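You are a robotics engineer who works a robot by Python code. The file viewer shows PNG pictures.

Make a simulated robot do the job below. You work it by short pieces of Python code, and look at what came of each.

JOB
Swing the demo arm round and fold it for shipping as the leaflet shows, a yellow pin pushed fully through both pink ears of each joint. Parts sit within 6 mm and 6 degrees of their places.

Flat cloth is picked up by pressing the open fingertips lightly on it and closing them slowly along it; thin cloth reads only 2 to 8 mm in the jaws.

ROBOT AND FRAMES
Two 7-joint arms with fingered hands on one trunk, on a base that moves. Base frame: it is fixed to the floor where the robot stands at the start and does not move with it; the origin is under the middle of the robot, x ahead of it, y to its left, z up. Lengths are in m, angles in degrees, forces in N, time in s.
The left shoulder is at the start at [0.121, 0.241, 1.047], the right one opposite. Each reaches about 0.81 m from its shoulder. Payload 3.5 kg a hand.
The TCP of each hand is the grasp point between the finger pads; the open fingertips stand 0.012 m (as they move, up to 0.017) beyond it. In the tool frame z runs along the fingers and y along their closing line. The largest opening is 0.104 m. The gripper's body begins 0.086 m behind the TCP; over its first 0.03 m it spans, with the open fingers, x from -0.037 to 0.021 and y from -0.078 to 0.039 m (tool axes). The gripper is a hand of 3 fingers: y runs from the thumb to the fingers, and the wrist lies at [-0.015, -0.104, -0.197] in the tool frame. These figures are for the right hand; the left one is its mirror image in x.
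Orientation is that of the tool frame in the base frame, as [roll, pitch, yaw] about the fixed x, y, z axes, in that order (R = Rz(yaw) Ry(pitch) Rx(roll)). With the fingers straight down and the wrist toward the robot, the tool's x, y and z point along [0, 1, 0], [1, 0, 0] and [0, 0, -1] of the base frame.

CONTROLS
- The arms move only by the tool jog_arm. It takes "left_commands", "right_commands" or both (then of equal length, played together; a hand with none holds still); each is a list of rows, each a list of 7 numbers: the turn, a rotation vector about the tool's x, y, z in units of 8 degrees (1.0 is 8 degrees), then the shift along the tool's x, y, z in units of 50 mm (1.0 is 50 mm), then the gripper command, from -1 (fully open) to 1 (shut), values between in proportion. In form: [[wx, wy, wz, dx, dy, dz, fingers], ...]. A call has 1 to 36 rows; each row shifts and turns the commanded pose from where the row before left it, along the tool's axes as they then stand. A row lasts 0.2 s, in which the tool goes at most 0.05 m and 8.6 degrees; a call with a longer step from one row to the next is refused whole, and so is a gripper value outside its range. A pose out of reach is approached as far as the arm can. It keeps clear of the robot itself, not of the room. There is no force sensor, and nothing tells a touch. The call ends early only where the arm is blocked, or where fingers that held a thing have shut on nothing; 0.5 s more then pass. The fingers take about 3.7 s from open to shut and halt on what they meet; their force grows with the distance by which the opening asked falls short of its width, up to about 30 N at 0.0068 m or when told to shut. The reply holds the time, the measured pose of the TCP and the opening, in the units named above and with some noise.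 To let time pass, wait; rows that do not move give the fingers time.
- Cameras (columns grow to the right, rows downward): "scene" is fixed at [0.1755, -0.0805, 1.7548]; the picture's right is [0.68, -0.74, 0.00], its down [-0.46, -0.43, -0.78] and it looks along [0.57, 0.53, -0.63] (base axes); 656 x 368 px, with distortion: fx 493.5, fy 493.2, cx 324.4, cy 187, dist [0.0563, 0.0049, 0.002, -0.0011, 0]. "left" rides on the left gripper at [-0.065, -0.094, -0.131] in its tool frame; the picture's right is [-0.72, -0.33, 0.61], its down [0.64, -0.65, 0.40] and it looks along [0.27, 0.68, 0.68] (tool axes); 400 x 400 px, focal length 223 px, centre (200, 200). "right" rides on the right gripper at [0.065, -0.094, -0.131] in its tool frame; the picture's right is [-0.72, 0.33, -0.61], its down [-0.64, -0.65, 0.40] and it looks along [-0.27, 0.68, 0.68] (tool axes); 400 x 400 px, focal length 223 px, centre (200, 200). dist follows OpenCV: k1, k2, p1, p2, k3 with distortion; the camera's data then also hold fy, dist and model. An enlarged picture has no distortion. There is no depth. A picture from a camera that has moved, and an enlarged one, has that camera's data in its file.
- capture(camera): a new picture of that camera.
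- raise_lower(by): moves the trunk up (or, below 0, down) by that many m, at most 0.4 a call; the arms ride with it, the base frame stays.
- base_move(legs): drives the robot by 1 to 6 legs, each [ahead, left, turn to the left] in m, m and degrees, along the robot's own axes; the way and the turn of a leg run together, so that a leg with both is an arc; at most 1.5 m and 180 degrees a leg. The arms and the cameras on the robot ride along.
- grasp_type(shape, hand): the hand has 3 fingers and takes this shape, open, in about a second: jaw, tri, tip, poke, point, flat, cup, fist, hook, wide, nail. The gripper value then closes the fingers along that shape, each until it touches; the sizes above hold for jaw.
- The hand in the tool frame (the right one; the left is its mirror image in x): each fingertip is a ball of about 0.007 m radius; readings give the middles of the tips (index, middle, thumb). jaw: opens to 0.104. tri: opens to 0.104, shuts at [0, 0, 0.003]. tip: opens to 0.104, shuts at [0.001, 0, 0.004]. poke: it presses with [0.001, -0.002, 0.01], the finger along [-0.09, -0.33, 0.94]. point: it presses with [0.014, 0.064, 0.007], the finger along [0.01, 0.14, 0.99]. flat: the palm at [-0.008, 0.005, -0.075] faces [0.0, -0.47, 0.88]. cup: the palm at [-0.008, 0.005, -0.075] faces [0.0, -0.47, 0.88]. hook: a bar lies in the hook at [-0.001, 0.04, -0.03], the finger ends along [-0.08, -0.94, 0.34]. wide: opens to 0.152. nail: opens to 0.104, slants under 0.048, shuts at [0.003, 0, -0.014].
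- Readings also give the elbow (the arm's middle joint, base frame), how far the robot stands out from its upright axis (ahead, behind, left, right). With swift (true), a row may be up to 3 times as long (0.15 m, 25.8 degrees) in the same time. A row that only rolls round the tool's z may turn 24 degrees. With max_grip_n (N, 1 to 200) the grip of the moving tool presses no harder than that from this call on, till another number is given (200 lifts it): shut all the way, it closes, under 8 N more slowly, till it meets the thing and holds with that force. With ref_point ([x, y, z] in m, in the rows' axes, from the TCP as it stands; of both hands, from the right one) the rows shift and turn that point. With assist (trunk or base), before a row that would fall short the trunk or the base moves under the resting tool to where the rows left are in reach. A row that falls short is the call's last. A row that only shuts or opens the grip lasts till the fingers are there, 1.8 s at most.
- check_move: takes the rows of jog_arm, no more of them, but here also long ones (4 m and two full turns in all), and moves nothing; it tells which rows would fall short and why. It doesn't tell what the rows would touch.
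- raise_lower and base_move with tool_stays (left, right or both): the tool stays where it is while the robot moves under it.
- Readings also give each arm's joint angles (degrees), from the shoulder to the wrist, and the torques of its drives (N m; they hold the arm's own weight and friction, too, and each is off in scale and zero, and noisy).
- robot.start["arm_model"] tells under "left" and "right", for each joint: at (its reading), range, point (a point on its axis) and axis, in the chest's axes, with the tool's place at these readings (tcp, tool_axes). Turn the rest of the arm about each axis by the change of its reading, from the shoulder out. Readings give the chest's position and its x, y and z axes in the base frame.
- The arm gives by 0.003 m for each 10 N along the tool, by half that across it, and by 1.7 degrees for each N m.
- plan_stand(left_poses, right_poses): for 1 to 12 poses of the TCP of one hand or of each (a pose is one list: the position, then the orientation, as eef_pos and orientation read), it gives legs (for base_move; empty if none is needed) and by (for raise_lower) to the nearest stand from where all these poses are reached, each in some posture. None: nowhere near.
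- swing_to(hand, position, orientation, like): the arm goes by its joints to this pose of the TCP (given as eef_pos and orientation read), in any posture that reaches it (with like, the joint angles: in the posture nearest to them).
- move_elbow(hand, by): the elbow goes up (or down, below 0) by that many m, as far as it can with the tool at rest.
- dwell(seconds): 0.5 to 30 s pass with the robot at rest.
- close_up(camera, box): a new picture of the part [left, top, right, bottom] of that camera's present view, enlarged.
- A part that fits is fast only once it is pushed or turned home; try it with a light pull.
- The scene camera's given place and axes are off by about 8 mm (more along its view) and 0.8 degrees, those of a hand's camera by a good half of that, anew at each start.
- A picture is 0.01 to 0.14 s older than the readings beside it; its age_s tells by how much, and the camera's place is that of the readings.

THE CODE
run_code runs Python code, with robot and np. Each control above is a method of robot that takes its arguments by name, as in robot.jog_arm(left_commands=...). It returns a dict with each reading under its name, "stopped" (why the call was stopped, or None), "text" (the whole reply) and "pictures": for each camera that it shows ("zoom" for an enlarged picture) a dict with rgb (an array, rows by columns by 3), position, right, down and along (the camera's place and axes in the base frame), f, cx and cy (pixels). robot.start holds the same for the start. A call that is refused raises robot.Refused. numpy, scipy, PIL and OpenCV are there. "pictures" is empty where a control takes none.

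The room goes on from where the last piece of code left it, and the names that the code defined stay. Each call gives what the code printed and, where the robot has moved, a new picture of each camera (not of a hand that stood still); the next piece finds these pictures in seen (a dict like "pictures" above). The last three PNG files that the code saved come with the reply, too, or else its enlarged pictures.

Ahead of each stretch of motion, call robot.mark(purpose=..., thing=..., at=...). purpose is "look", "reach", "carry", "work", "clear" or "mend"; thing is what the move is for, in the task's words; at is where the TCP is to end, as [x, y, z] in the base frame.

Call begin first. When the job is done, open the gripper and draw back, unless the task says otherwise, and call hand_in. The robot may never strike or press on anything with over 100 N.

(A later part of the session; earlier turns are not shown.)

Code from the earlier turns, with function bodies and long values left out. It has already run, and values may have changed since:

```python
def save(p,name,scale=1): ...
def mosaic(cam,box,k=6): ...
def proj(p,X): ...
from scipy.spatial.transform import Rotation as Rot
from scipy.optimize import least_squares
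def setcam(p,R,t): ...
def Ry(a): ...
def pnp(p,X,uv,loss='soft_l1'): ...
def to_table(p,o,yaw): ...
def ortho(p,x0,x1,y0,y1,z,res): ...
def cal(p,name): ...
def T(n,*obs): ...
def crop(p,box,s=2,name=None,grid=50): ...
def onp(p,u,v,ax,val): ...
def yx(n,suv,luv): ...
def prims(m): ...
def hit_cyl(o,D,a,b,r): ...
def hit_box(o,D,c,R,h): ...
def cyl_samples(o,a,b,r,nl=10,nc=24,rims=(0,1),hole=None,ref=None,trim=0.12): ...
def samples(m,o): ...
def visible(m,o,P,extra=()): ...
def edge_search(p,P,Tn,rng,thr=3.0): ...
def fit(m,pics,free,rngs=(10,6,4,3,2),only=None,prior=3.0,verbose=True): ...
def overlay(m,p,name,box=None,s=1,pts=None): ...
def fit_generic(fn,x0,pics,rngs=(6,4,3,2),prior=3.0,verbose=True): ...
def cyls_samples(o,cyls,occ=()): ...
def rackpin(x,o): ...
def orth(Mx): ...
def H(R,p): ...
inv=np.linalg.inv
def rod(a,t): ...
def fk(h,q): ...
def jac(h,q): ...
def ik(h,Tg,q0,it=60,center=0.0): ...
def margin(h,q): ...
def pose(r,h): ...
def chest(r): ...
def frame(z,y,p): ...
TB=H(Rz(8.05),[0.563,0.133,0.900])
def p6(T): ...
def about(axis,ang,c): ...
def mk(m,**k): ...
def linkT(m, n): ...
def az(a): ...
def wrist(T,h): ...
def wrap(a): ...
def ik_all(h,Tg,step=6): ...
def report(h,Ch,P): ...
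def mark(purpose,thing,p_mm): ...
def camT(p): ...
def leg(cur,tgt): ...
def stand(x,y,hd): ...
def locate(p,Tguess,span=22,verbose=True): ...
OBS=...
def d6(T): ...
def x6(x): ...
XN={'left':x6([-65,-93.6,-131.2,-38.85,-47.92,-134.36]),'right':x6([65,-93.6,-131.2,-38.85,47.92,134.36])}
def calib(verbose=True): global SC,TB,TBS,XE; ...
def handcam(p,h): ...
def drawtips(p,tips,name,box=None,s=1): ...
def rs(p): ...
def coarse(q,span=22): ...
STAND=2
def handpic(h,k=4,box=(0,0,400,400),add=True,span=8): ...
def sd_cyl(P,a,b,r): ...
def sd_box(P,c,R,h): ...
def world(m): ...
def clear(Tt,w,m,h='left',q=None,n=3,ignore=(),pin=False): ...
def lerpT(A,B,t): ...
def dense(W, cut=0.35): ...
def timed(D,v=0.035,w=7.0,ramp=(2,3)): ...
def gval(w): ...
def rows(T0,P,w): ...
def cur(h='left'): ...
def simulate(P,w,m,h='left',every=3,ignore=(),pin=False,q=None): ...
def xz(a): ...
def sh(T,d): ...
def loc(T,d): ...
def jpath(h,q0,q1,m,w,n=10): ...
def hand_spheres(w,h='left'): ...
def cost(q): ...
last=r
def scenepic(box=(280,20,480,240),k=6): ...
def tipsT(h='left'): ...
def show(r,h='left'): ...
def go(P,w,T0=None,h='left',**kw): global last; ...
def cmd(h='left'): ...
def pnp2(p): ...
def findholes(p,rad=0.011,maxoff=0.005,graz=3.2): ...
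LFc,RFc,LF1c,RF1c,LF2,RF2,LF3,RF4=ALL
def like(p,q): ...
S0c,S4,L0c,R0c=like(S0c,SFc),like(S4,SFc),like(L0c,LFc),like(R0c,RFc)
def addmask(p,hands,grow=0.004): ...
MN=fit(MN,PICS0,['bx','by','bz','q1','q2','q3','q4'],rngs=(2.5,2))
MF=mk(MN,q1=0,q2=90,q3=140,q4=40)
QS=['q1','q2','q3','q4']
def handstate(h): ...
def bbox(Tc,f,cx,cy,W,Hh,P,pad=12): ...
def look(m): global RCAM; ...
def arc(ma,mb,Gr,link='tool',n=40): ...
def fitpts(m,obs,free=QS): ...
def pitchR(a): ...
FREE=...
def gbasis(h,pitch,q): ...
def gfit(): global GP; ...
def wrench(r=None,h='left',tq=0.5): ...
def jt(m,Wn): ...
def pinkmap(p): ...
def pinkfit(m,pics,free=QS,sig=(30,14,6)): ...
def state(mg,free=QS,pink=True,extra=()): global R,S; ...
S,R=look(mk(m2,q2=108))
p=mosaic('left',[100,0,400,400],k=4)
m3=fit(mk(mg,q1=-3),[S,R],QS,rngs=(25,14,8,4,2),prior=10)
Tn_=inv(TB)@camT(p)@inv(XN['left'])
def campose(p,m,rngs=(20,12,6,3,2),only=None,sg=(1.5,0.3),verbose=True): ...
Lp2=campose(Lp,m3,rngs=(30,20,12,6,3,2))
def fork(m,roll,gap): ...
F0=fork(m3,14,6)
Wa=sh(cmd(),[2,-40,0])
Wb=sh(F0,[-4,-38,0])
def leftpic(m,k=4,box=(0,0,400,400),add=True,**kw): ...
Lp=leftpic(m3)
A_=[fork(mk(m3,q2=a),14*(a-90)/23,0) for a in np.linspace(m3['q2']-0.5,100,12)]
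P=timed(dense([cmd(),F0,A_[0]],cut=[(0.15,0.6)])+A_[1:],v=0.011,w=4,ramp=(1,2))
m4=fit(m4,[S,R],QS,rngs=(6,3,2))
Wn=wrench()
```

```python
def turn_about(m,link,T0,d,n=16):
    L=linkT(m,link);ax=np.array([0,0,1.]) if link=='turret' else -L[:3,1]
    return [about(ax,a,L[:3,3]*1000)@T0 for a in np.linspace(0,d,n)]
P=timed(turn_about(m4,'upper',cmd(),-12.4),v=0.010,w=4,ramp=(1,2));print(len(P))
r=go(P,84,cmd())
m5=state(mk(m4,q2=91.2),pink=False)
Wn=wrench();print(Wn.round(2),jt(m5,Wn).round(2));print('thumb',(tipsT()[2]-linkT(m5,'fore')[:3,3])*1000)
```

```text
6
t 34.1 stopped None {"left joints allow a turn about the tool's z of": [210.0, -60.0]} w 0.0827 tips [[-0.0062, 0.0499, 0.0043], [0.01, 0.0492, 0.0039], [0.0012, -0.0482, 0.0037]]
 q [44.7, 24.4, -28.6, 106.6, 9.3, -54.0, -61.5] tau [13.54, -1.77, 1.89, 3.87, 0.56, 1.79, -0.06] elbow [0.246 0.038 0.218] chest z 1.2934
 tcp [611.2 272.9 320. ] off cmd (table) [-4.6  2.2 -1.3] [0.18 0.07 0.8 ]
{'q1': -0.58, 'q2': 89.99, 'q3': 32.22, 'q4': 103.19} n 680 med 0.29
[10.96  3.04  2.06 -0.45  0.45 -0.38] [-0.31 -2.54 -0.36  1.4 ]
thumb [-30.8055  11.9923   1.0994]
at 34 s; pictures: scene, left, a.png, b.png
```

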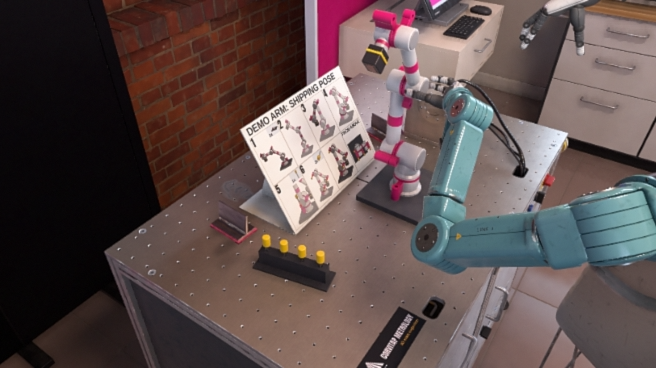

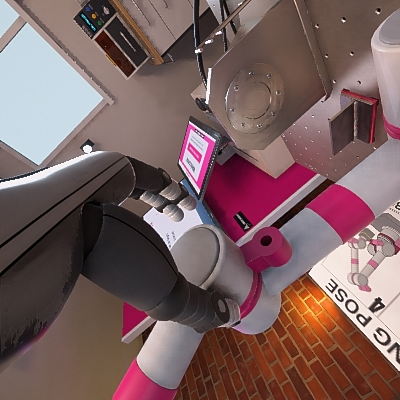

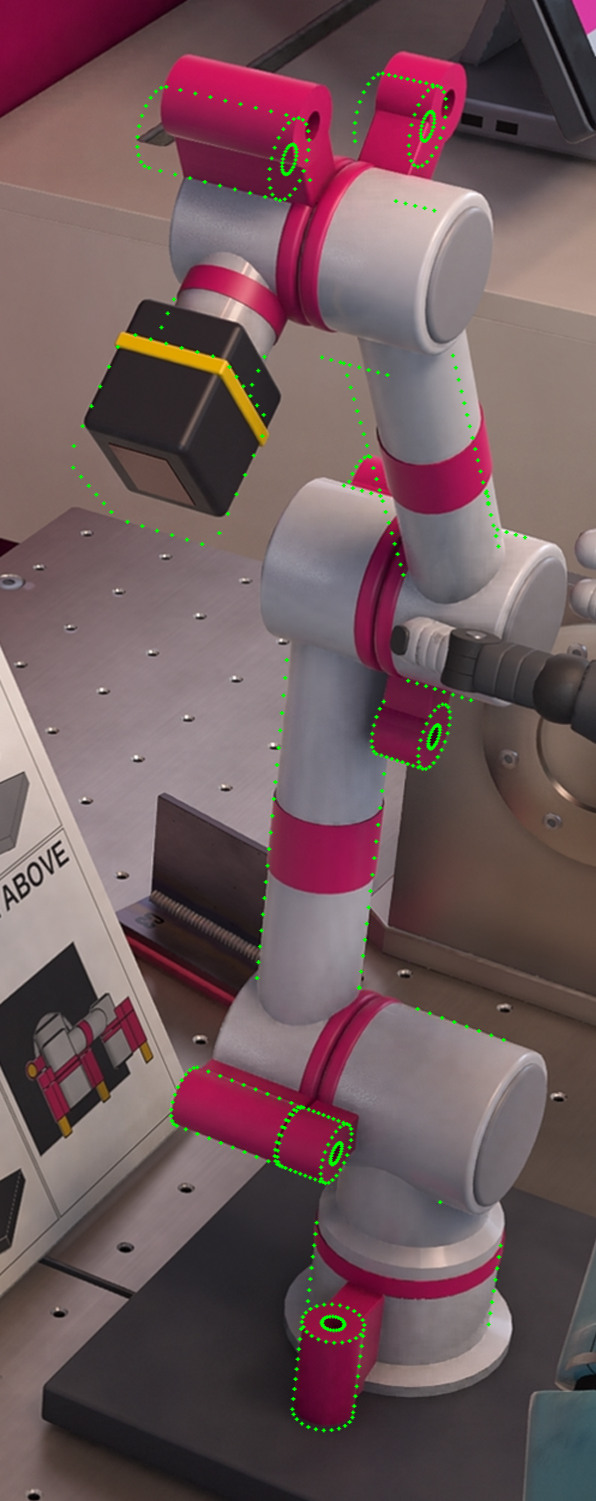

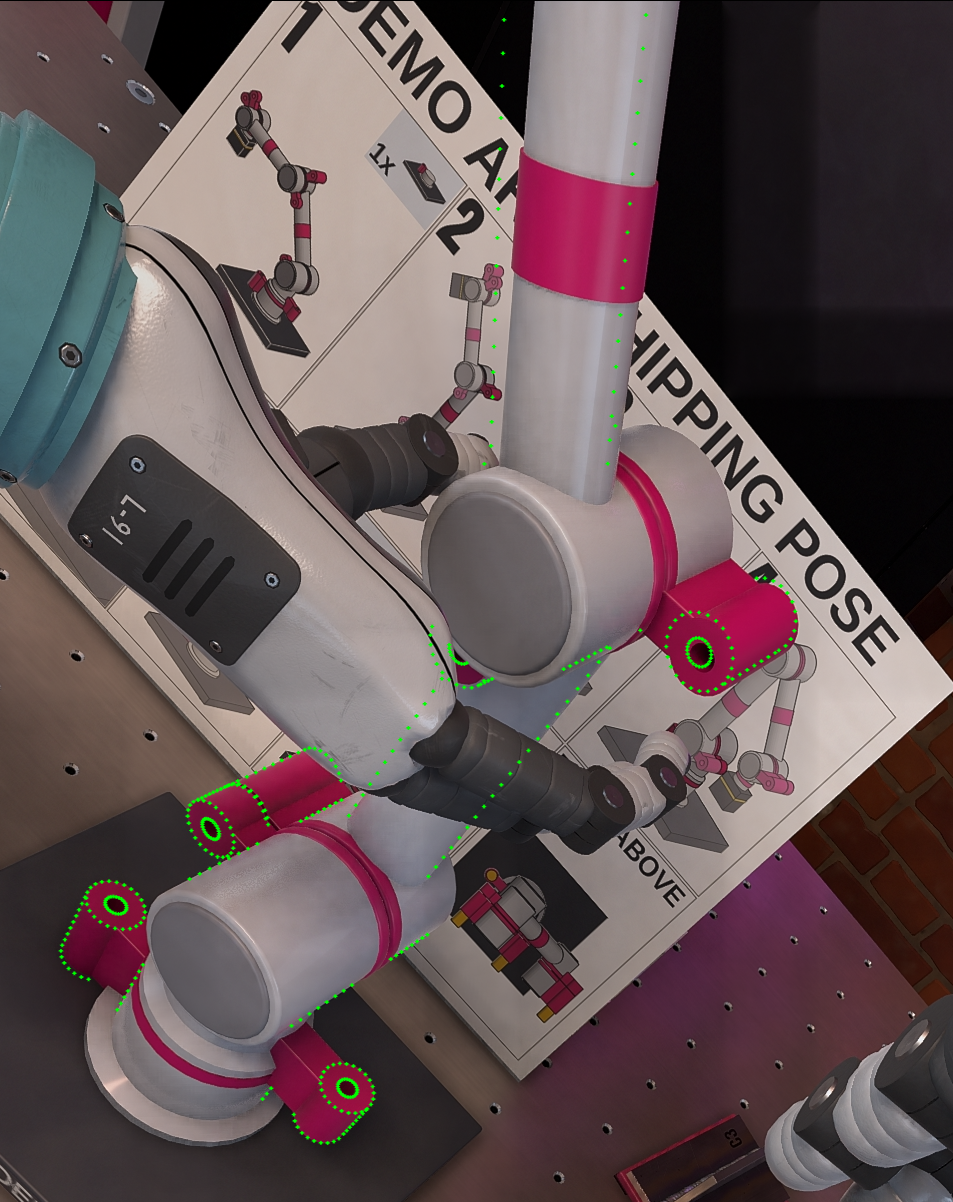

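```python
m5=state(mk(m4,q2=90),pink=False)
mv=mk(MN,q1=0,q2=140,q3=45,q4=85)
Gn=loc(frame(az(83)+[0,0,-0.04],az(-7),prims(mv)[1]['box'][0]*1000),[-2,1,-1]);Gbox=inv(linkT(mv,'tool'))@Gn
G1=linkT(m5,'tool')@Gbox;print(G1[:3,3])
Wa=sh(cmd(),[-17,0,0]);Wb=sh(cmd(),[-30,-52,4]);Wc=loc(G1,[-4,0,-105])
P=[lerpT(cmd(),Wa,0.45)]+timed(dense([lerpT(cmd(),Wa,0.45),Wa,Wb,Wc,G1],cut=[(0.3,0.1),(0.4,0.25),(0.25,0.45)]),v=0.032,w=7,ramp=(3,3));print(len(P))
ws=np.r_[[84]*5,np.linspace(84,68,len(P)-5)]
q=simulate(P,ws,m5,every=1)
mh=mk(m5,q3=95,q4=42)
ms=[{k:m5[k]*(1-t)+mh[k]*t for k in m5} for t in np.linspace(0,1,7)]+[{k:mh[k]*(1-t)+MF[k]*t for k in m5} for t in np.linspace(0,1,7)[1:]]
P2=[linkT(m_,'tool')@Gbox for m_ in ms]
simulate(P2,42,ms,q=q,every=2,ignore=('box',))
print(robot.check_move(left_commands=rows(cmd(),P+P2,70))['text'])
```

```text
{'q1': -0.49, 'q2': 89.49, 'q3': 29.6, 'q4': 102.83} n 887 med 0.25
[0.4684 0.3276 0.4299]
15
0 [608. 271. 321.] [ 44  25 -28 108  11 -54 -62] e0.0 el [0.24 0.04 0.22] [(-1.3, 'hE1', 'thumb2'), (8.1, 'tF', 'thumbtip')]
1 [601. 271. 321.] [ 44  27 -28 109  12 -54 -62] e0.0 el [0.23 0.04 0.22] [(6.0, 'hE1', 'thumb2'), (14.4, 'tF', 'thumbtip')]
2 [595. 257. 322.] [ 42  27 -28 112  10 -56 -61] e0.0 el [0.23 0.04 0.21] [(12.8, 'hE1', 'thumb2'), (21.4, 'tF', 'thumbtip')]
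3 [590. 236. 324.] [ 40  27 -28 117   9 -60 -60] e0.0 el [0.23 0.03 0.21] [(22.2, 'hE1', 'thumbtip'), (35.1, 'tF', 'thumbtip')]
4 [571. 221. 339.] [ 43  29 -28 123  12 -69 -61] e0.0 el [0.22 0.04 0.22] [(37.5, 'hE1', 'middletip'), (50.3, 'tF', 'thumbtip')]
5 [551. 220. 357.] [ 48  32 -28 125  17 -78 -64] e0.0 el [0.22 0.06 0.24] [(38.3, 'hE1', 'middletip'), (48.6, 'tF', 'indextip')]
6 [531. 221. 375.] [ 53  34 -29 126  22 -86 -68] e0.0 el [0.22 0.07 0.26] [(38.7, 'hE1', 'indextip'), (46.0, 'tF', 'middletip')]
7 [512. 221. 392.] [ 58  36 -29 127  27 -93 -71] e0.0 el [0.21 0.09 0.28] [(45.2, 'tF', 'middletip'), (48.5, 'hE1', 'indextip')]
8 [492. 222. 410.] [  64   38  -30  126   32 -100  -74] e0.0 el [0.21 0.1  0.31] [(46.7, 'tF', 'middletip'), (48.2, 'hW0', 'thumbtip')]
9 [473. 229. 427.] [  69   40  -31  124   37 -105  -78] e0.0 el [0.21 0.1  0.33] [(45.5, 'tF', 'middletip'), (51.1, 'hW0', 'thumbtip')]
10 [463. 254. 436.] [  72   42  -32  119   39 -104  -83] e0.0 el [0.2  0.11 0.35] [(31.1, 'tF', 'middletip'), (35.7, 'hW0', 'middletip')]
11 [464. 284. 434.] [ 72  43 -32 113  39 -99 -87] e0.0 el [0.2  0.11 0.35] [(19.5, 'tF', 'middletip'), (24.7, 'box', 'thumbtip')]
12 [466. 306. 432.] [ 73  43 -33 109  38 -95 -89] e0.0 el [0.19 0.11 0.35] [(12.0, 'box', 'indextip'), (15.0, 'tF', 'middle2')]
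13 [468. 320. 431.] [ 73  43 -34 105  39 -92 -91] e0.0 el [0.19 0.11 0.35] [(7.9, 'box', 'index2'), (12.0, 'tF', 'middle1')]
14 [468. 328. 430.] [ 73  43 -34 104  39 -91 -91] e0.0 el [0.19 0.11 0.35] [(5.9, 'box', 'index2'), (11.6, 'tF', 'middle1')]
0 [468. 328. 430.] [ 74  43 -34 104  39 -91 -91] e0.0 el [0.19 0.11 0.35] [(11.5, 'tN', 'middletip'), (13.3, 'tF', 'middle1')]
2 [420. 328. 387.] [ 61  54 -29 112  42 -83 -89] e0.0 el [0.13 0.09 0.33] [(11.5, 'tN', 'middletip'), (15.5, 'hW0', 'palm')]
4 [391. 328. 330.] [ 46  63 -26 117  41 -71 -84] e0.0 el [0.08 0.06 0.32] [(11.5, 'tN', 'middletip'), (15.5, 'hW0', 'palm')]
6 [385. 328. 264.] [ 33  65 -25 117  34 -59 -78] e0.0 el [0.06 0.04 0.3 ] [(11.5, 'tN', 'middletip'), (15.5, 'hW0', 'palm')]
8 [407. 328. 211.] [ 20  58 -21 113  20 -42 -66] e0.0 el [0.06 0.02 0.26] [(11.5, 'tN', 'middletip'), (15.5, 'hW0', 'palm')]
10 [442. 327. 165.] [ 15  44 -17 105   7 -27 -60] e0.0 el [ 0.09 -0.01  0.2 ] [(11.5, 'tN', 'middletip'), (15.5, 'hW0', 'palm')]
12 [488. 327. 130.] [ 14  26 -12  92  -3  -9 -58] e0.0 el [ 0.16 -0.05  0.15] [(9.3, 'eS0', 'middle1'), (11.5, 'tN', 'middletip')]
every row is in reach
left fingertips at the last pose, as now bent (base frame): [[1.059, 0.526, 1.005], [1.06, 0.527, 1.022], [0.963, 0.523, 1.012]]
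at 34 s; pictures: scene, a.png, b.png
```

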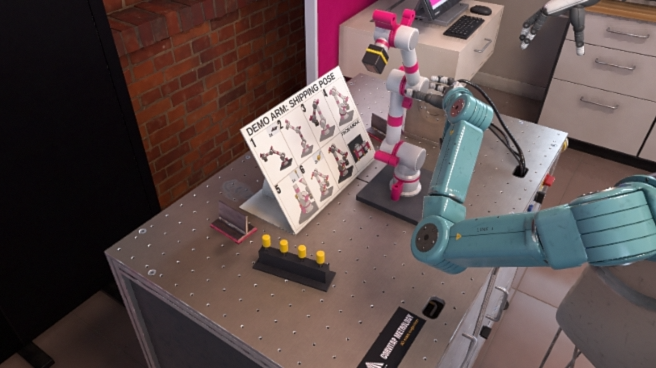

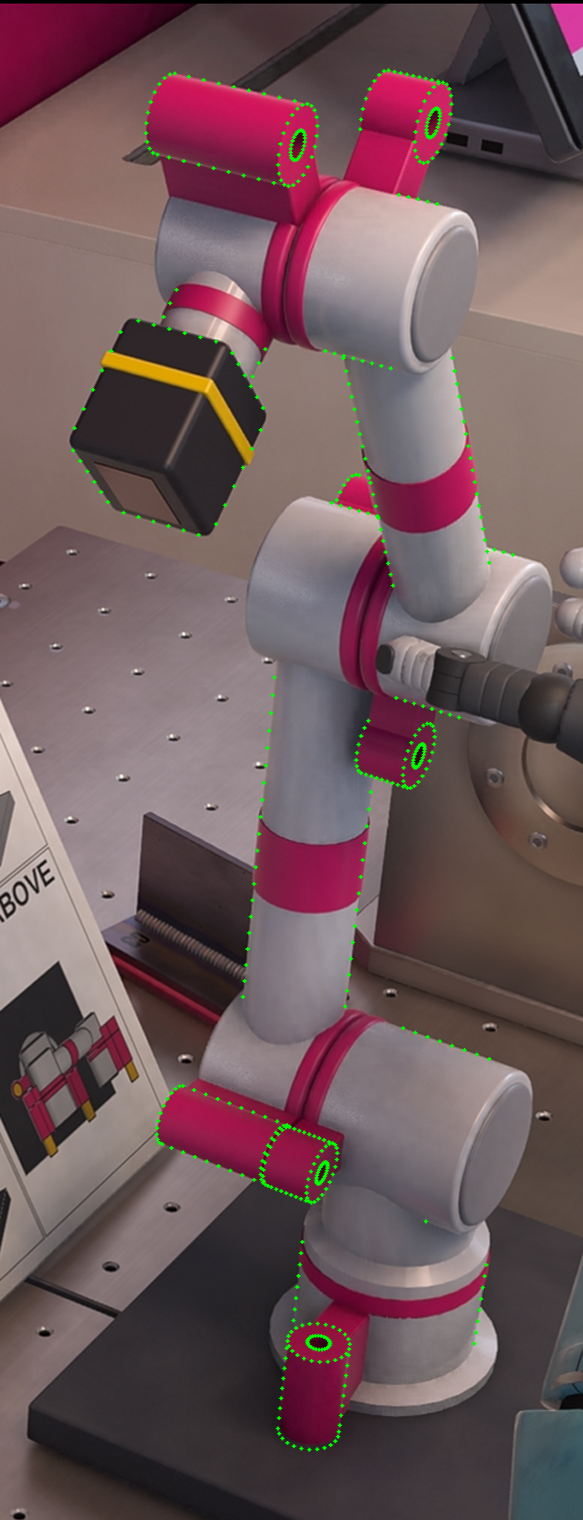

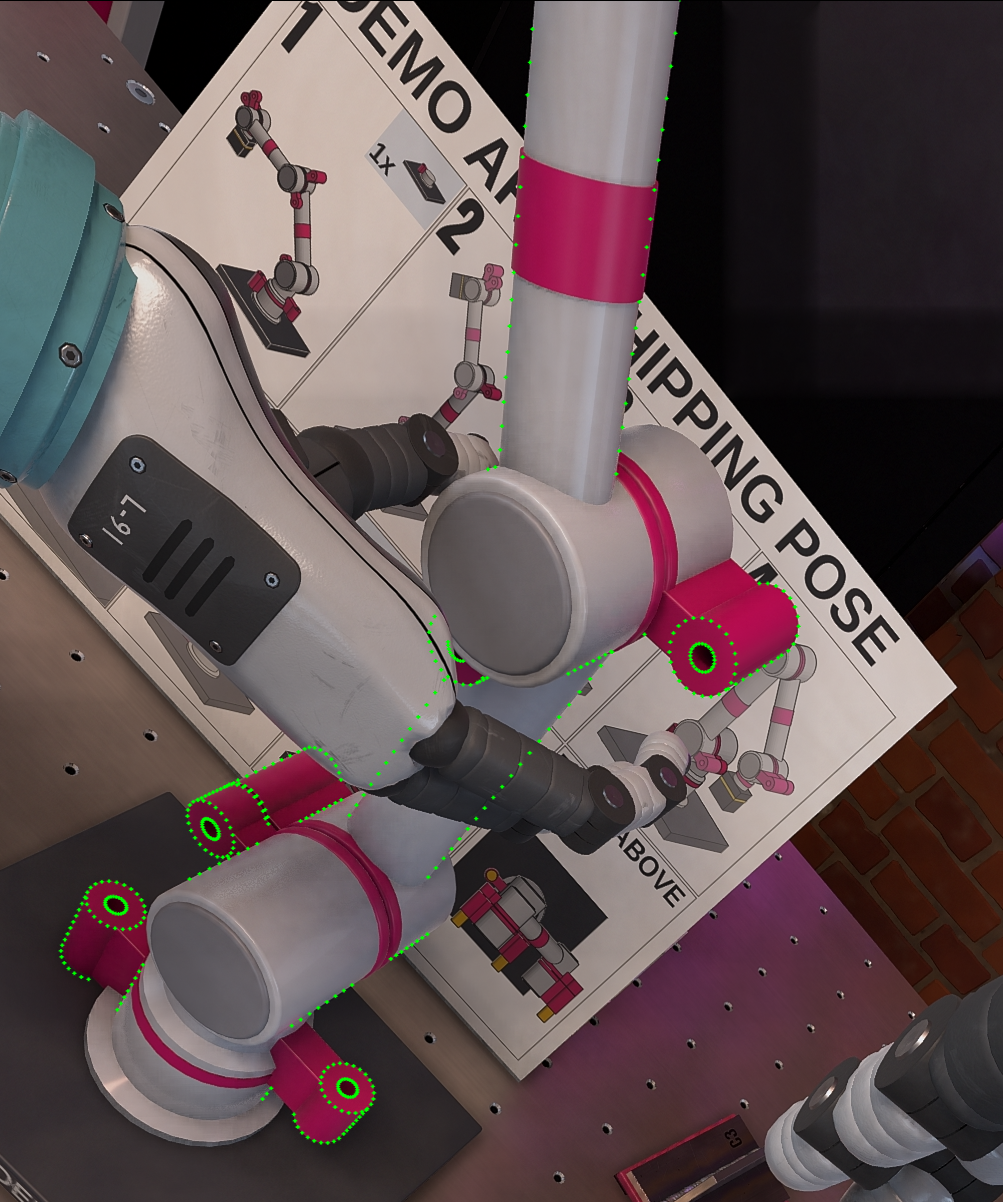

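```python
mark('clear','demo arm',Wa[:3,3]*1000)
Wa=sh(cmd(),[-20,0,0])
r=go([lerpT(cmd(),Wa,0.5),Wa],84,cmd())
m6=state(m5,pink=False)
Lp=leftpic(m6);FREE.append(('left',3.93,last['left_joint angles'],last['left_joint torques']))
print((tipsT()-linkT(m6,'fore')[:3,3])*1000,clear(camT(Lp)@inv(XE['left']),85,m6,n=4))
# pin shaft seen from close by earlier
q=crop(LF3,(1400,1050,1600,1600),3);save(q,'c.png')
q=crop(L0c,(760,550,1020,850),5);save(q,'b.png')
```

```text
t 35.4 stopped None {"left joints allow a turn about the tool's z of": [210.0, -60.0]} w 0.0824 tips [[-0.0062, 0.0499, 0.0043], [0.01, 0.0492, 0.0039], [0.0009, -0.0499, 0.003]]
 q [42.7, 27.0, -26.7, 109.9, 12.0, -54.3, -62.4] tau [11.58, 2.31, 4.3, 3.39, -0.34, 0.71, 0.03] elbow [0.23  0.04  0.213] chest z 1.2927
 tcp [595.5 271.7 321.1] off cmd (table) [-0.3  1.  -0.2] [0.15 0.17 0.2 ]
{'q1': -0.51, 'q2': 89.42, 'q3': 29.62, 'q4': 102.87} n 896 med 0.25
campose [-0.63 -1.54  0.   -0.1   0.08 -0.1 ] 120 0.24
seen - reading (tool) [-0.59  0.89 -0.74  0.09 -0.09 -0.1 ]
[[ 45.8285 -10.4209 -15.9831]
 [ 47.2001  -9.3434   0.1429]
 [-50.2018  10.9755   2.2521]] [(8.3, 'hE1', 'index2'), (19.4, 'tF', 'thumbtip'), (22.2, 'hE0', 'thumbtip'), (33.9, 'eE0', 'middletip')]
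at 35 s; pictures: scene, left, a.png, c.png, b.png
```

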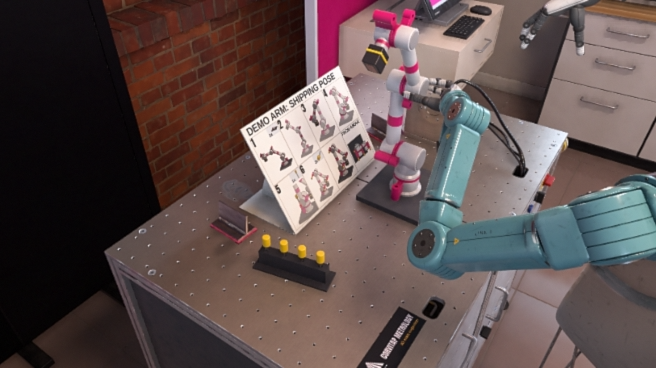

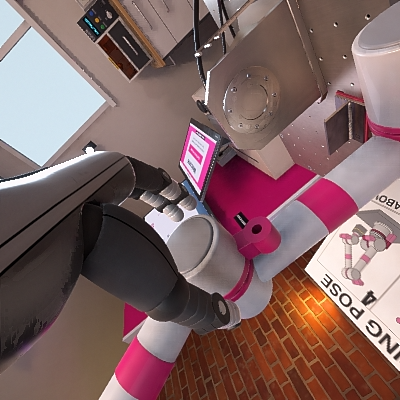

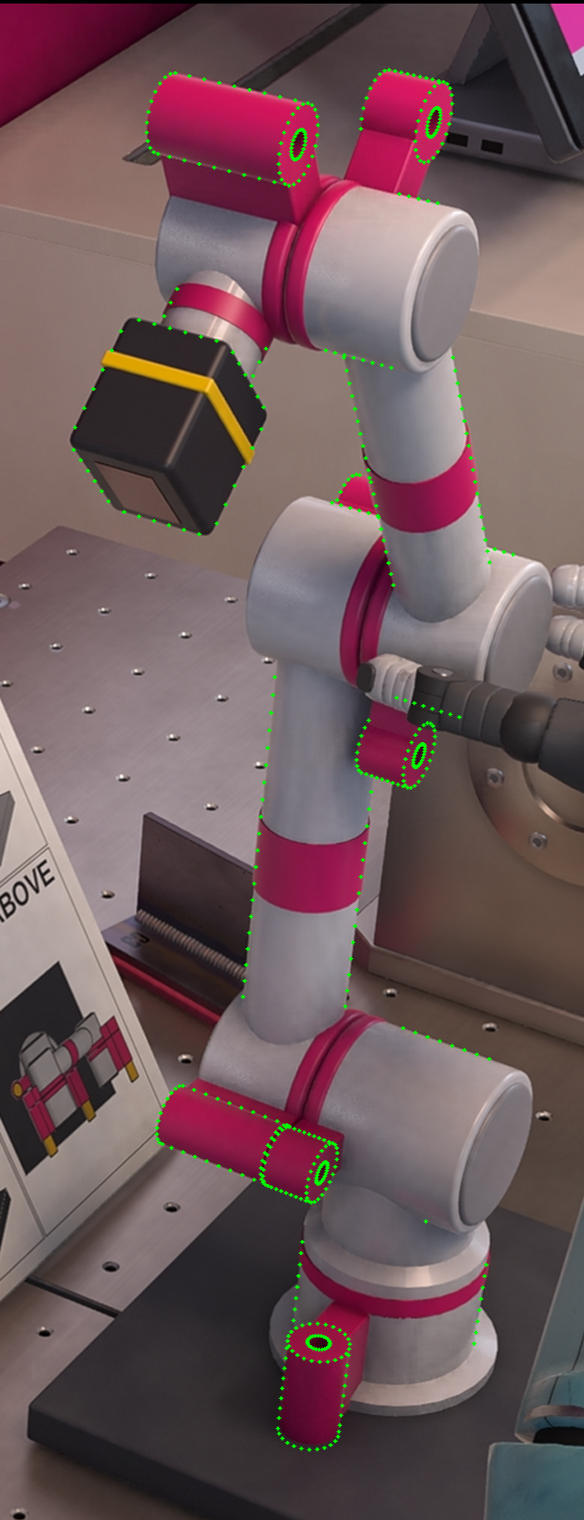

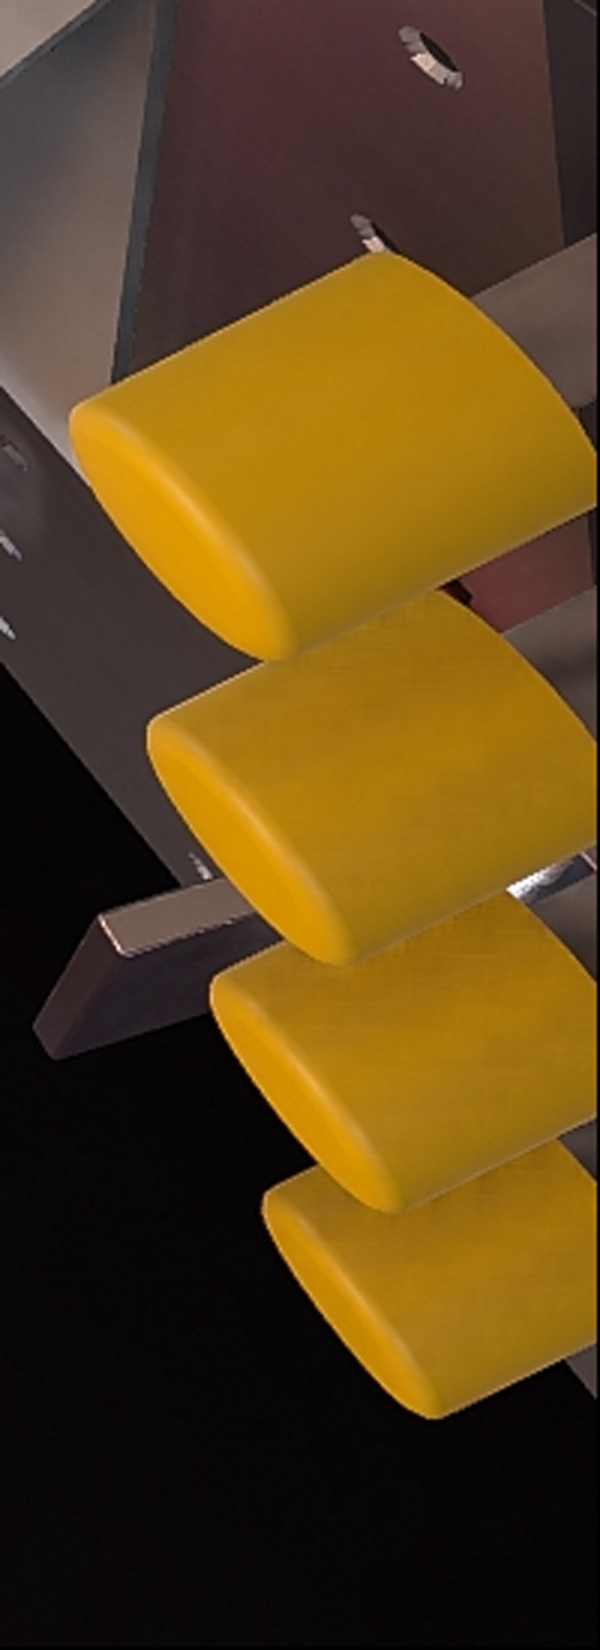

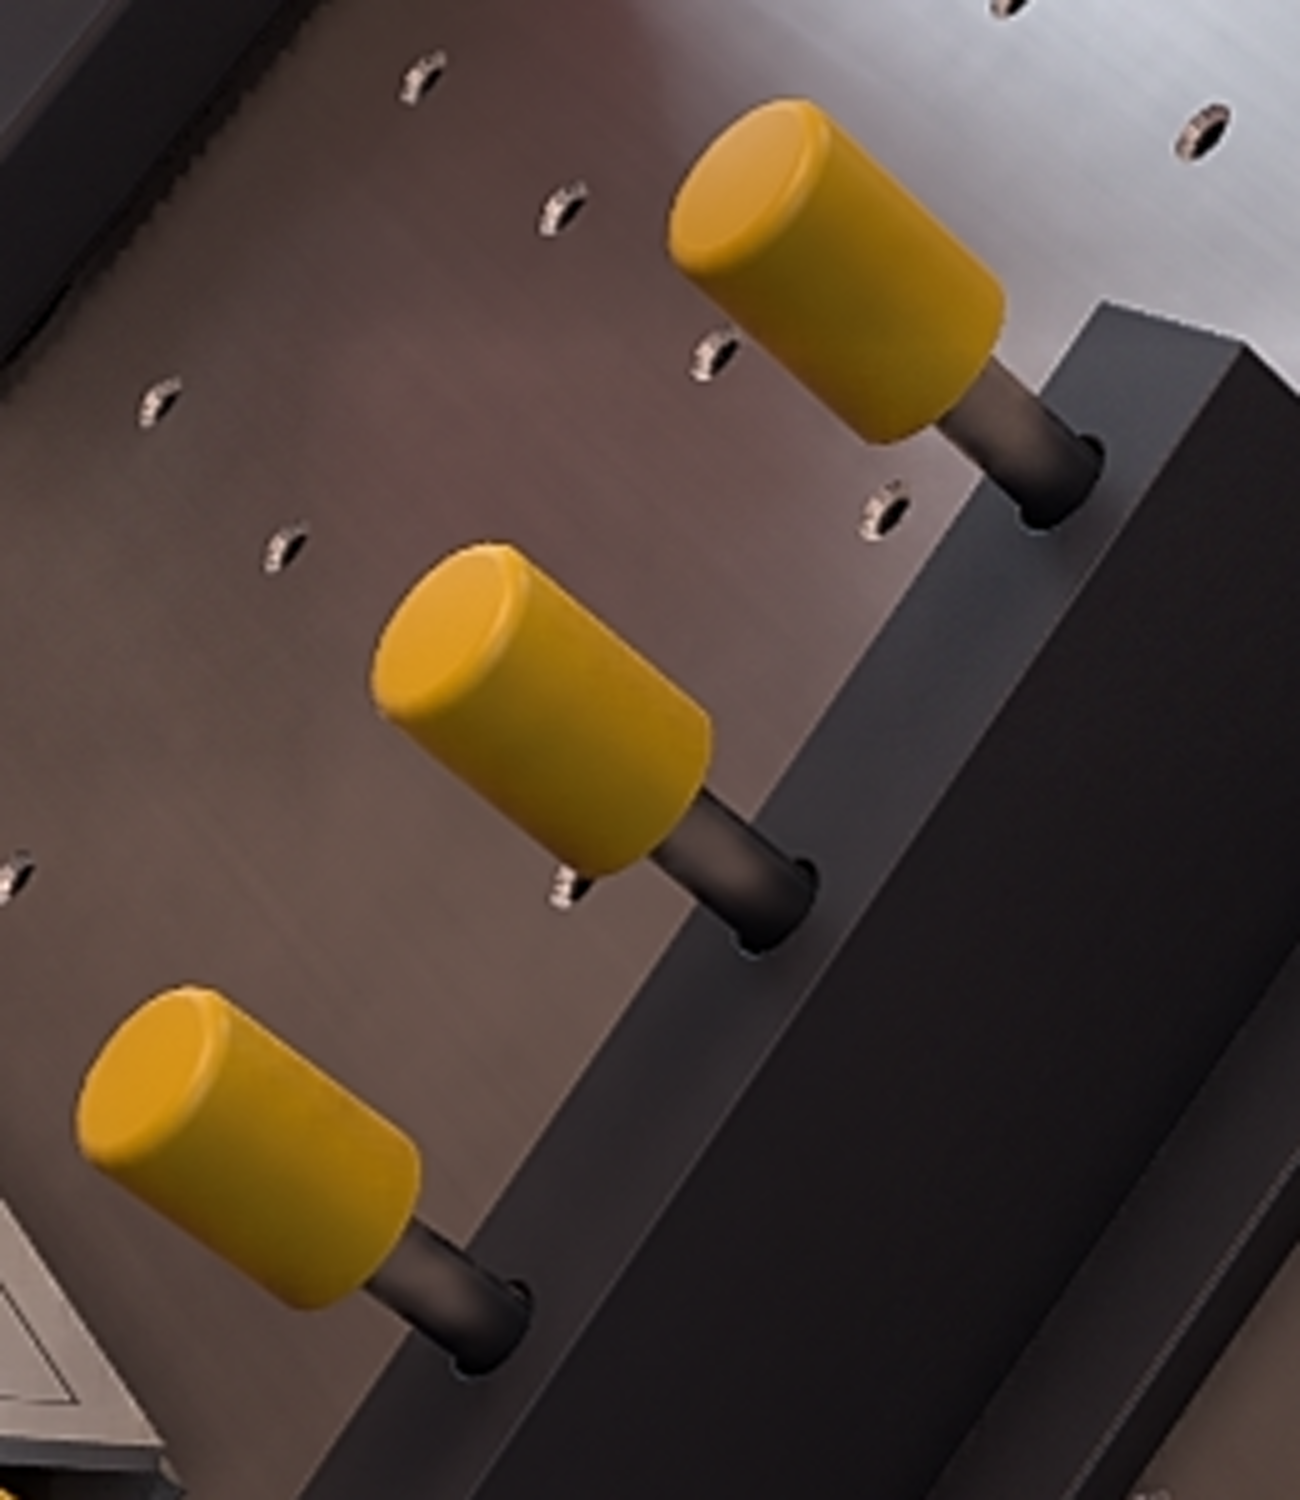

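```python
E=linkT(m6,'fore')[:3,3]*1000
N0=about([0,0,1],17,cmd()[:3,3]*1000)@cmd()
tipm=lambda T1:(T1@[0.01,0.0492,0.0039,1])[:3]*1000
N0=sh(N0,E+[40,5,2]-tipm(N0))
for d in (0,2,4,6): print(d,clear(sh(N0,[-d,0,0]),84,m6,n=3))
N1=sh(N0,[-9,0,0])
P=timed(dense([cmd(),sh(N0,[2,0,0])]),v=0.012,w=7,ramp=(1,0))+[sh(N0,[-3,0,0]),sh(N0,[-7,0,0]),N1]
simulate(P,84,m6,every=1)
mark('work','demo arm',N1[:3,3]*1000)
r=go(P,84,cmd())
m7=state(m6,pink=False)
Wn=wrench();print(Wn.round(2));print((tipsT()-linkT(m7,'fore')[:3,3])*1000)
```

```text
0 [(0.1, 'hE1', 'index2'), (18.6, 'eE0', 'middletip'), (18.6, 'weE0', 'middletip')]
2 [(-1.7, 'hE1', 'index2'), (18.0, 'tF', 'middletip'), (18.3, 'hE0', 'middletip')]
4 [(-3.4, 'hE1', 'index2'), (16.0, 'tF', 'middletip'), (17.6, 'hE0', 'middletip')]
6 [(-5.0, 'hE1', 'index2'), (14.1, 'tF', 'middletip'), (17.0, 'hE0', 'middletip')]
0 [595. 271. 322.] [ 43  25 -27 110   7 -57 -61] e0.0 el [0.24 0.03 0.21] [(6.3, 'hE1', 'index2'), (20.5, 'tF', 'thumbtip')]
1 [593. 271. 322.] [ 43  20 -27 109  -3 -62 -57] e0.0 el [0.27 0.02 0.2 ] [(4.5, 'hE1', 'index2'), (23.6, 'tF', 'thumbtip')]
2 [591. 271. 323.] [ 44  15 -28 107 -13 -67 -54] e0.0 el [0.29 0.02 0.2 ] [(2.0, 'hE1', 'index2'), (18.6, 'eE0', 'middletip')]
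3 [586. 271. 323.] [ 43  16 -28 108 -12 -67 -54] e0.0 el [0.28 0.02 0.2 ] [(-2.6, 'hE1', 'index2'), (17.0, 'tF', 'middletip')]
4 [582. 271. 323.] [ 43  17 -28 109 -12 -67 -54] e0.0 el [0.28 0.02 0.2 ] [(-5.6, 'hE1', 'index2'), (13.1, 'tF', 'middletip')]
5 [580. 271. 323.] [ 43  17 -28 109 -11 -68 -54] e0.0 el [0.28 0.02 0.2 ] [(-6.8, 'hE1', 'index2'), (11.2, 'tF', 'middletip')]
t 37.0 stopped None {"left joints allow a turn about the tool's z of": [190.0, -50.0]} w 0.0826 tips [[-0.0062, 0.0499, 0.0043], [0.0109, 0.05, 0.004], [0.0009, -0.0499, 0.003]]
 q [42.9, 17.0, -27.7, 109.2, -11.3, -67.5, -54.4] tau [12.6, 1.21, 3.71, 3.55, -0.79, 0.54, 0.01] elbow [0.277 0.019 0.2  ] chest z 1.2927
 tcp [579.5 272.  322.2] off cmd (table) [-0.   0.7 -0.6] [-0.08  0.15 -0.29]
{'q1': -0.5, 'q2': 89.43, 'q3': 29.63, 'q4': 102.83} n 865 med 0.25
[-0.65  1.53  1.43 -0.28  0.08 -0.11]
[[ 30.0543   3.9607 -14.8559]
 [ 31.9255   5.6889   2.0562]
 [-68.1146  -2.7629   3.3048]]
at 37 s; pictures: scene, left, a.png, b.png
```

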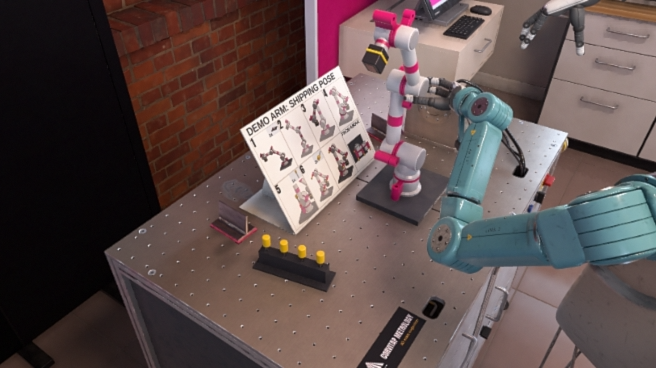

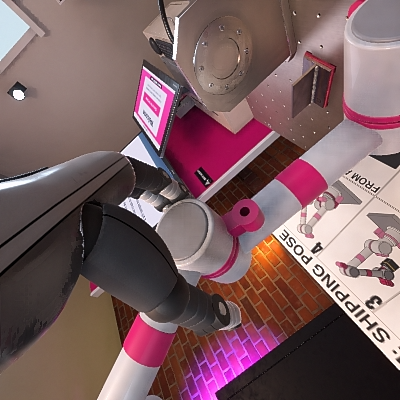

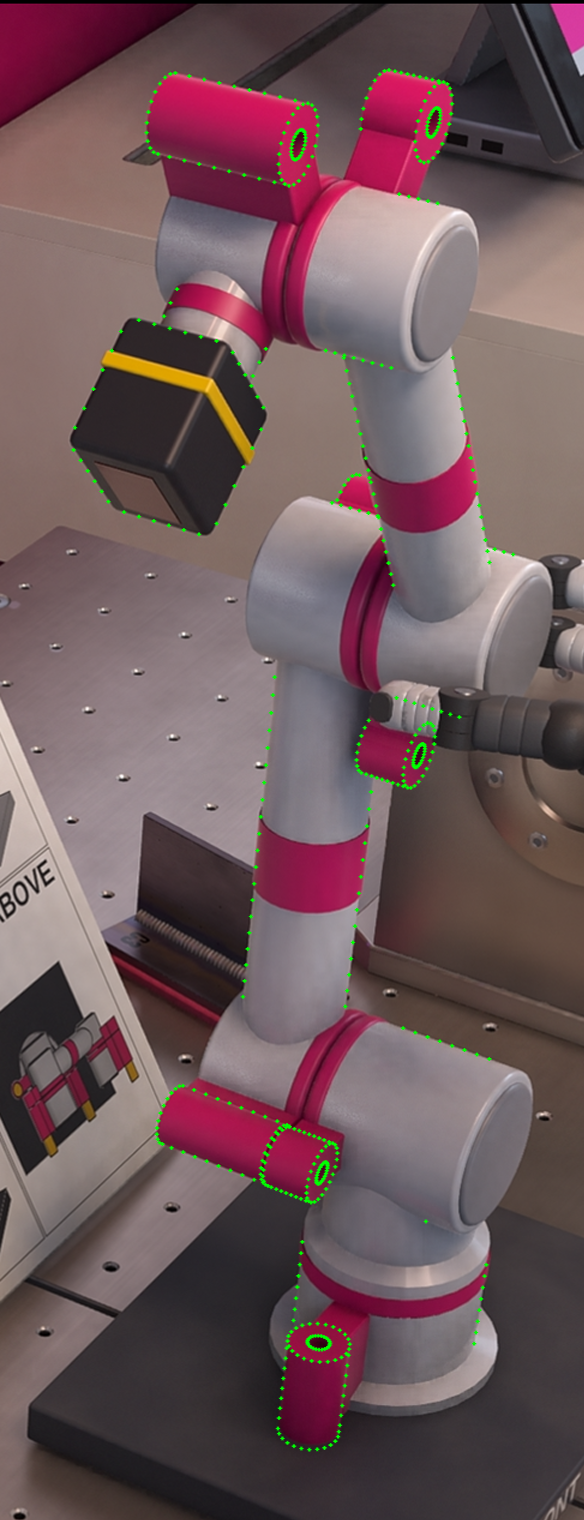

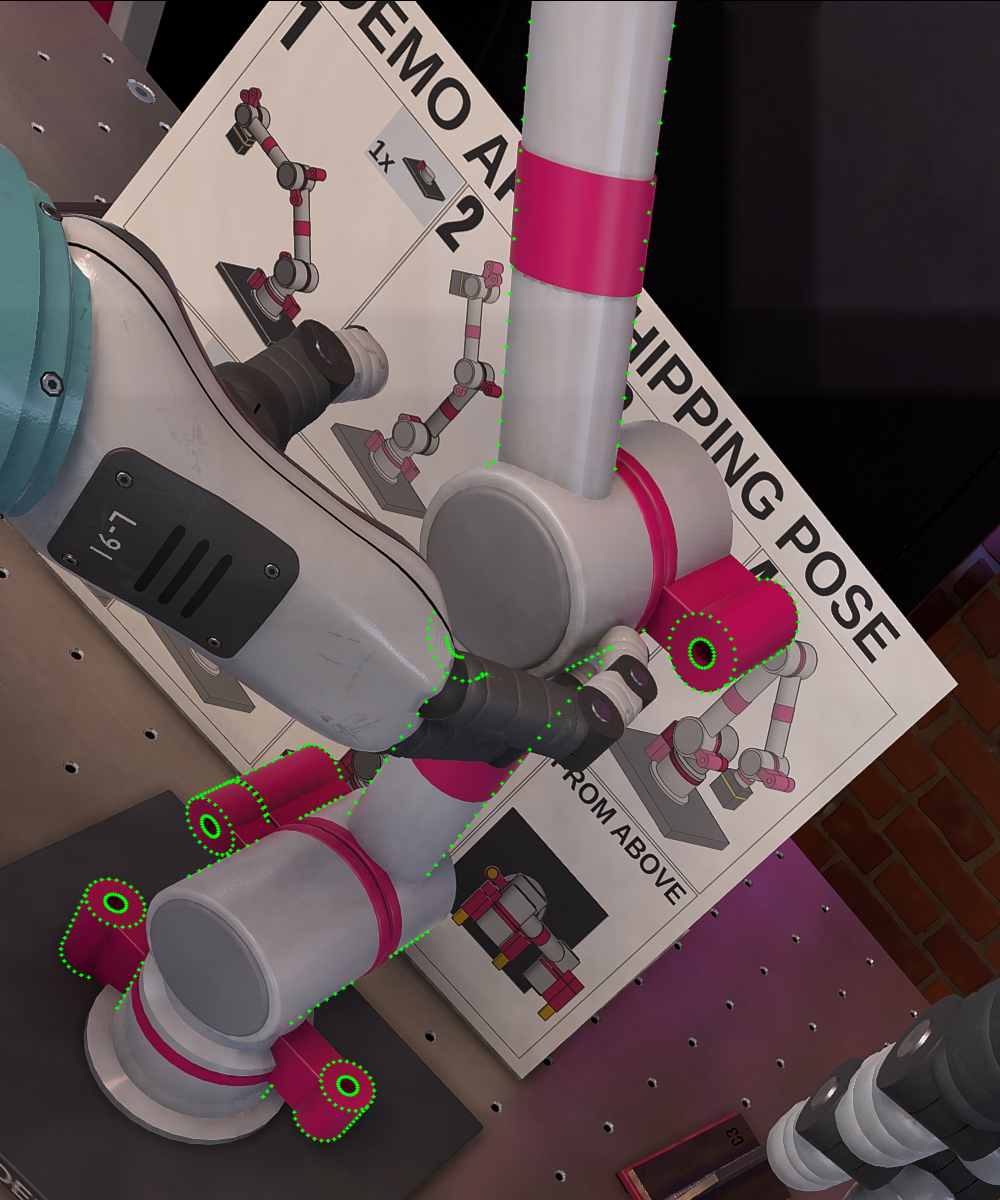

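```python
def nudge(d,w,n=2,rot=None,**kw):
    T0=cmd();T1=sh(T0,d)
    if rot is not None: T1=H(Rot.from_rotvec(rot,degrees=True).as_matrix()@T1[:3,:3],T1[:3,3])
    return go([lerpT(T0,T1,(i+1)/n) for i in range(n)],w,T0,**kw)
def quiet(mg,**kw):
    global S,R
    S,R=look(mg);m=fit(mg,[S,R],QS,rngs=kw.get('rngs',(20,12,7,4,2)),prior=10)
    overlay(m,S,'a.png',s=0.7);return m
nudge([-6,0,0],84)
m7=quiet(m7)
Wn=wrench();print(Wn.round(2));print((tipsT()-linkT(m7,'fore')[:3,3])*1000)
```

```text
t 38.0 stopped None {"left joints allow a turn about the tool's z of": [190.0, -50.0]} w 0.0849 tips [[-0.0063, 0.0513, 0.0032], [0.0117, 0.0519, 0.0043], [0.0001, -0.0504, 0.0025]]
 q [42.4, 17.7, -27.4, 110.3, -10.8, -67.5, -54.5] tau [11.01, 2.55, 5.23, 3.58, -1.59, -0.39, 0.0] elbow [0.272 0.018 0.2  ] chest z 1.2921
 tcp [576.2 270.4 321.9] off cmd (table) [ 2.6 -1.  -0.9] [-0.02  0.22 -0.2 ]
{'q1': -0.51, 'q2': 89.56, 'q3': 29.65, 'q4': 102.91} n 866 med 0.25
[-7.93 -1.12 -0.02  0.03 -0.1  -0.1 ]
[[ 28.5752   1.3963 -15.3472]
 [ 30.9458   4.6345   2.2444]
 [-71.5628  -5.1158   2.3819]]
at 38 s; pictures: scene, left, a.png
```

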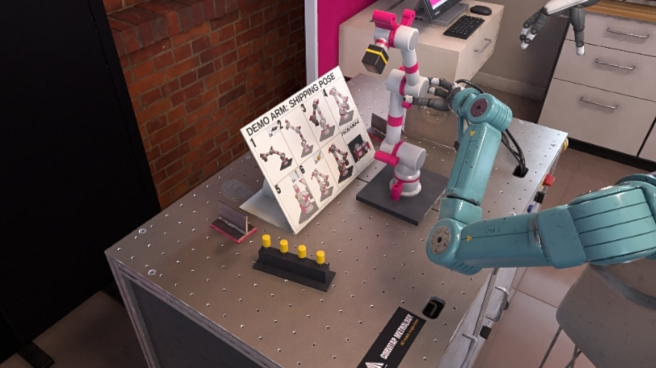

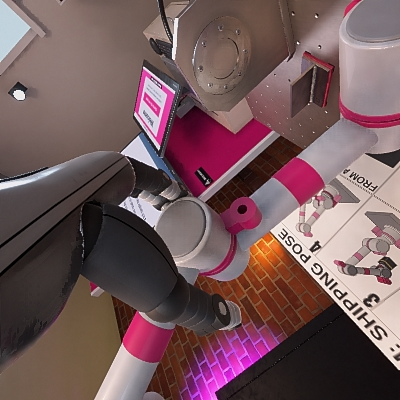

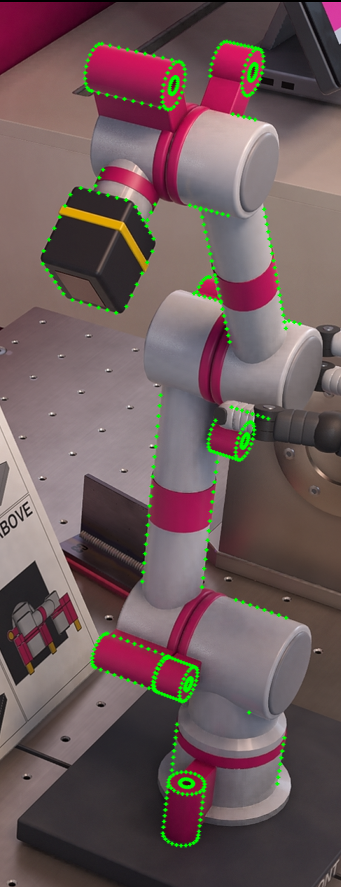

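```python
nudge([-1.5,0,0],84,n=1)
m7=quiet(m7)
Wn=wrench();print(Wn.round(2))
```

```text
t 38.7 stopped None {"left joints allow a turn about the tool's z of": [190.0, -50.0]} w 0.0829 tips [[-0.0054, 0.0495, 0.0043], [0.0112, 0.0499, 0.0044], [0.0001, -0.0504, 0.0025]]
 q [42.3, 17.9, -27.3, 110.5, -10.6, -67.5, -54.6] tau [11.19, 3.5, 5.53, 3.62, -1.49, -0.41, -0.08] elbow [0.273 0.017 0.198] chest z 1.2921
 tcp [575.9 270.6 322.8] off cmd (table) [ 3.8 -0.7  0. ] [ 0.04  0.13 -0.29]
{'q1': -0.49, 'q2': 90.6, 'q3': 29.63, 'q4': 102.88} n 878 med 0.25
[-9.82 -0.27  0.4  -0.13 -0.04 -0.66]
at 39 s; pictures: scene, a.png
```

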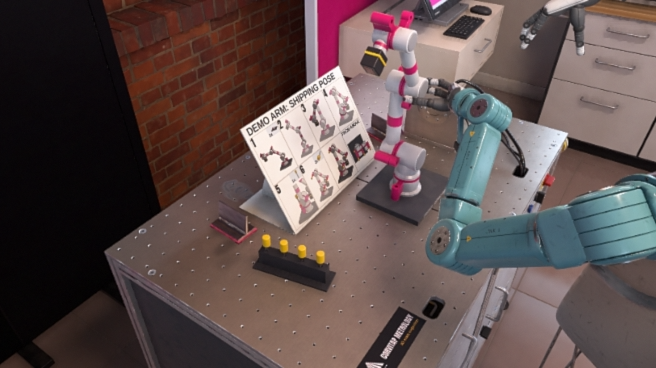

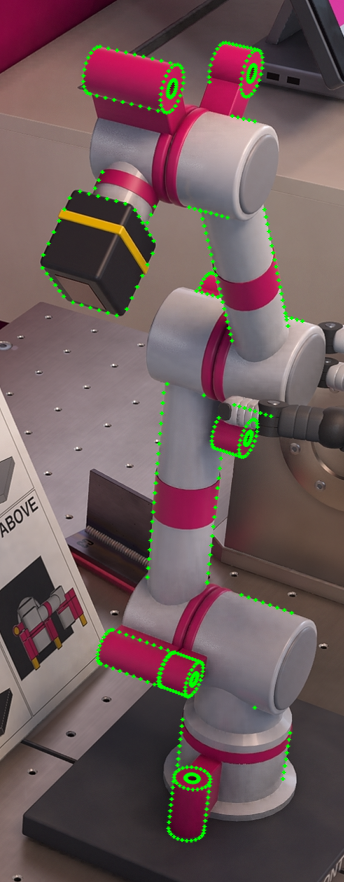

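```python
C5=sh(Wa,[20,0,0])
mark('mend','demo arm',C5[:3,3]*1000)
P=timed(dense([cmd(),sh(C5,[-9,0,0])]),v=0.014,w=7,ramp=(1,1))+[sh(C5,[-5,0,0]),sh(C5,[-2.5,0,0]),sh(C5,[-1.2,0,0])]
r=go(P+[P[-1]]*3,84,cmd())
m7=quiet(m7)
Wn=wrench();print(Wn.round(2));print((tipsT()-linkT(m7,'fore')[:3,3])*1000)
```

```text
t 41.3 stopped None {"left joints allow a turn about the tool's z of": [210.0, -60.0]} w 0.0838 tips [[-0.0054, 0.0495, 0.0043], [0.0112, 0.0497, 0.004], [0.0006, -0.0526, 0.0017]]
 q [44.6, 24.4, -28.2, 106.9, 10.0, -54.3, -62.2] tau [12.32, -0.44, 2.37, 3.79, 0.36, 1.45, 0.03] elbow [0.25  0.039 0.213] chest z 1.2931
 tcp [611.6 270.3 320.7] off cmd (table) [-2.9 -0.4 -0.6] [0.09 0.25 0.4 ]
{'q1': -0.5, 'q2': 90.85, 'q3': 29.71, 'q4': 102.91} n 890 med 0.25
[ 5.6   1.33  0.09 -0.14  0.01 -0.59]
[[ 66.713  -11.5529 -15.594 ]
 [ 69.0486 -10.5178   0.8122]
 [-32.0111   8.6737   2.0583]]
at 41 s; pictures: scene, left, a.png
```

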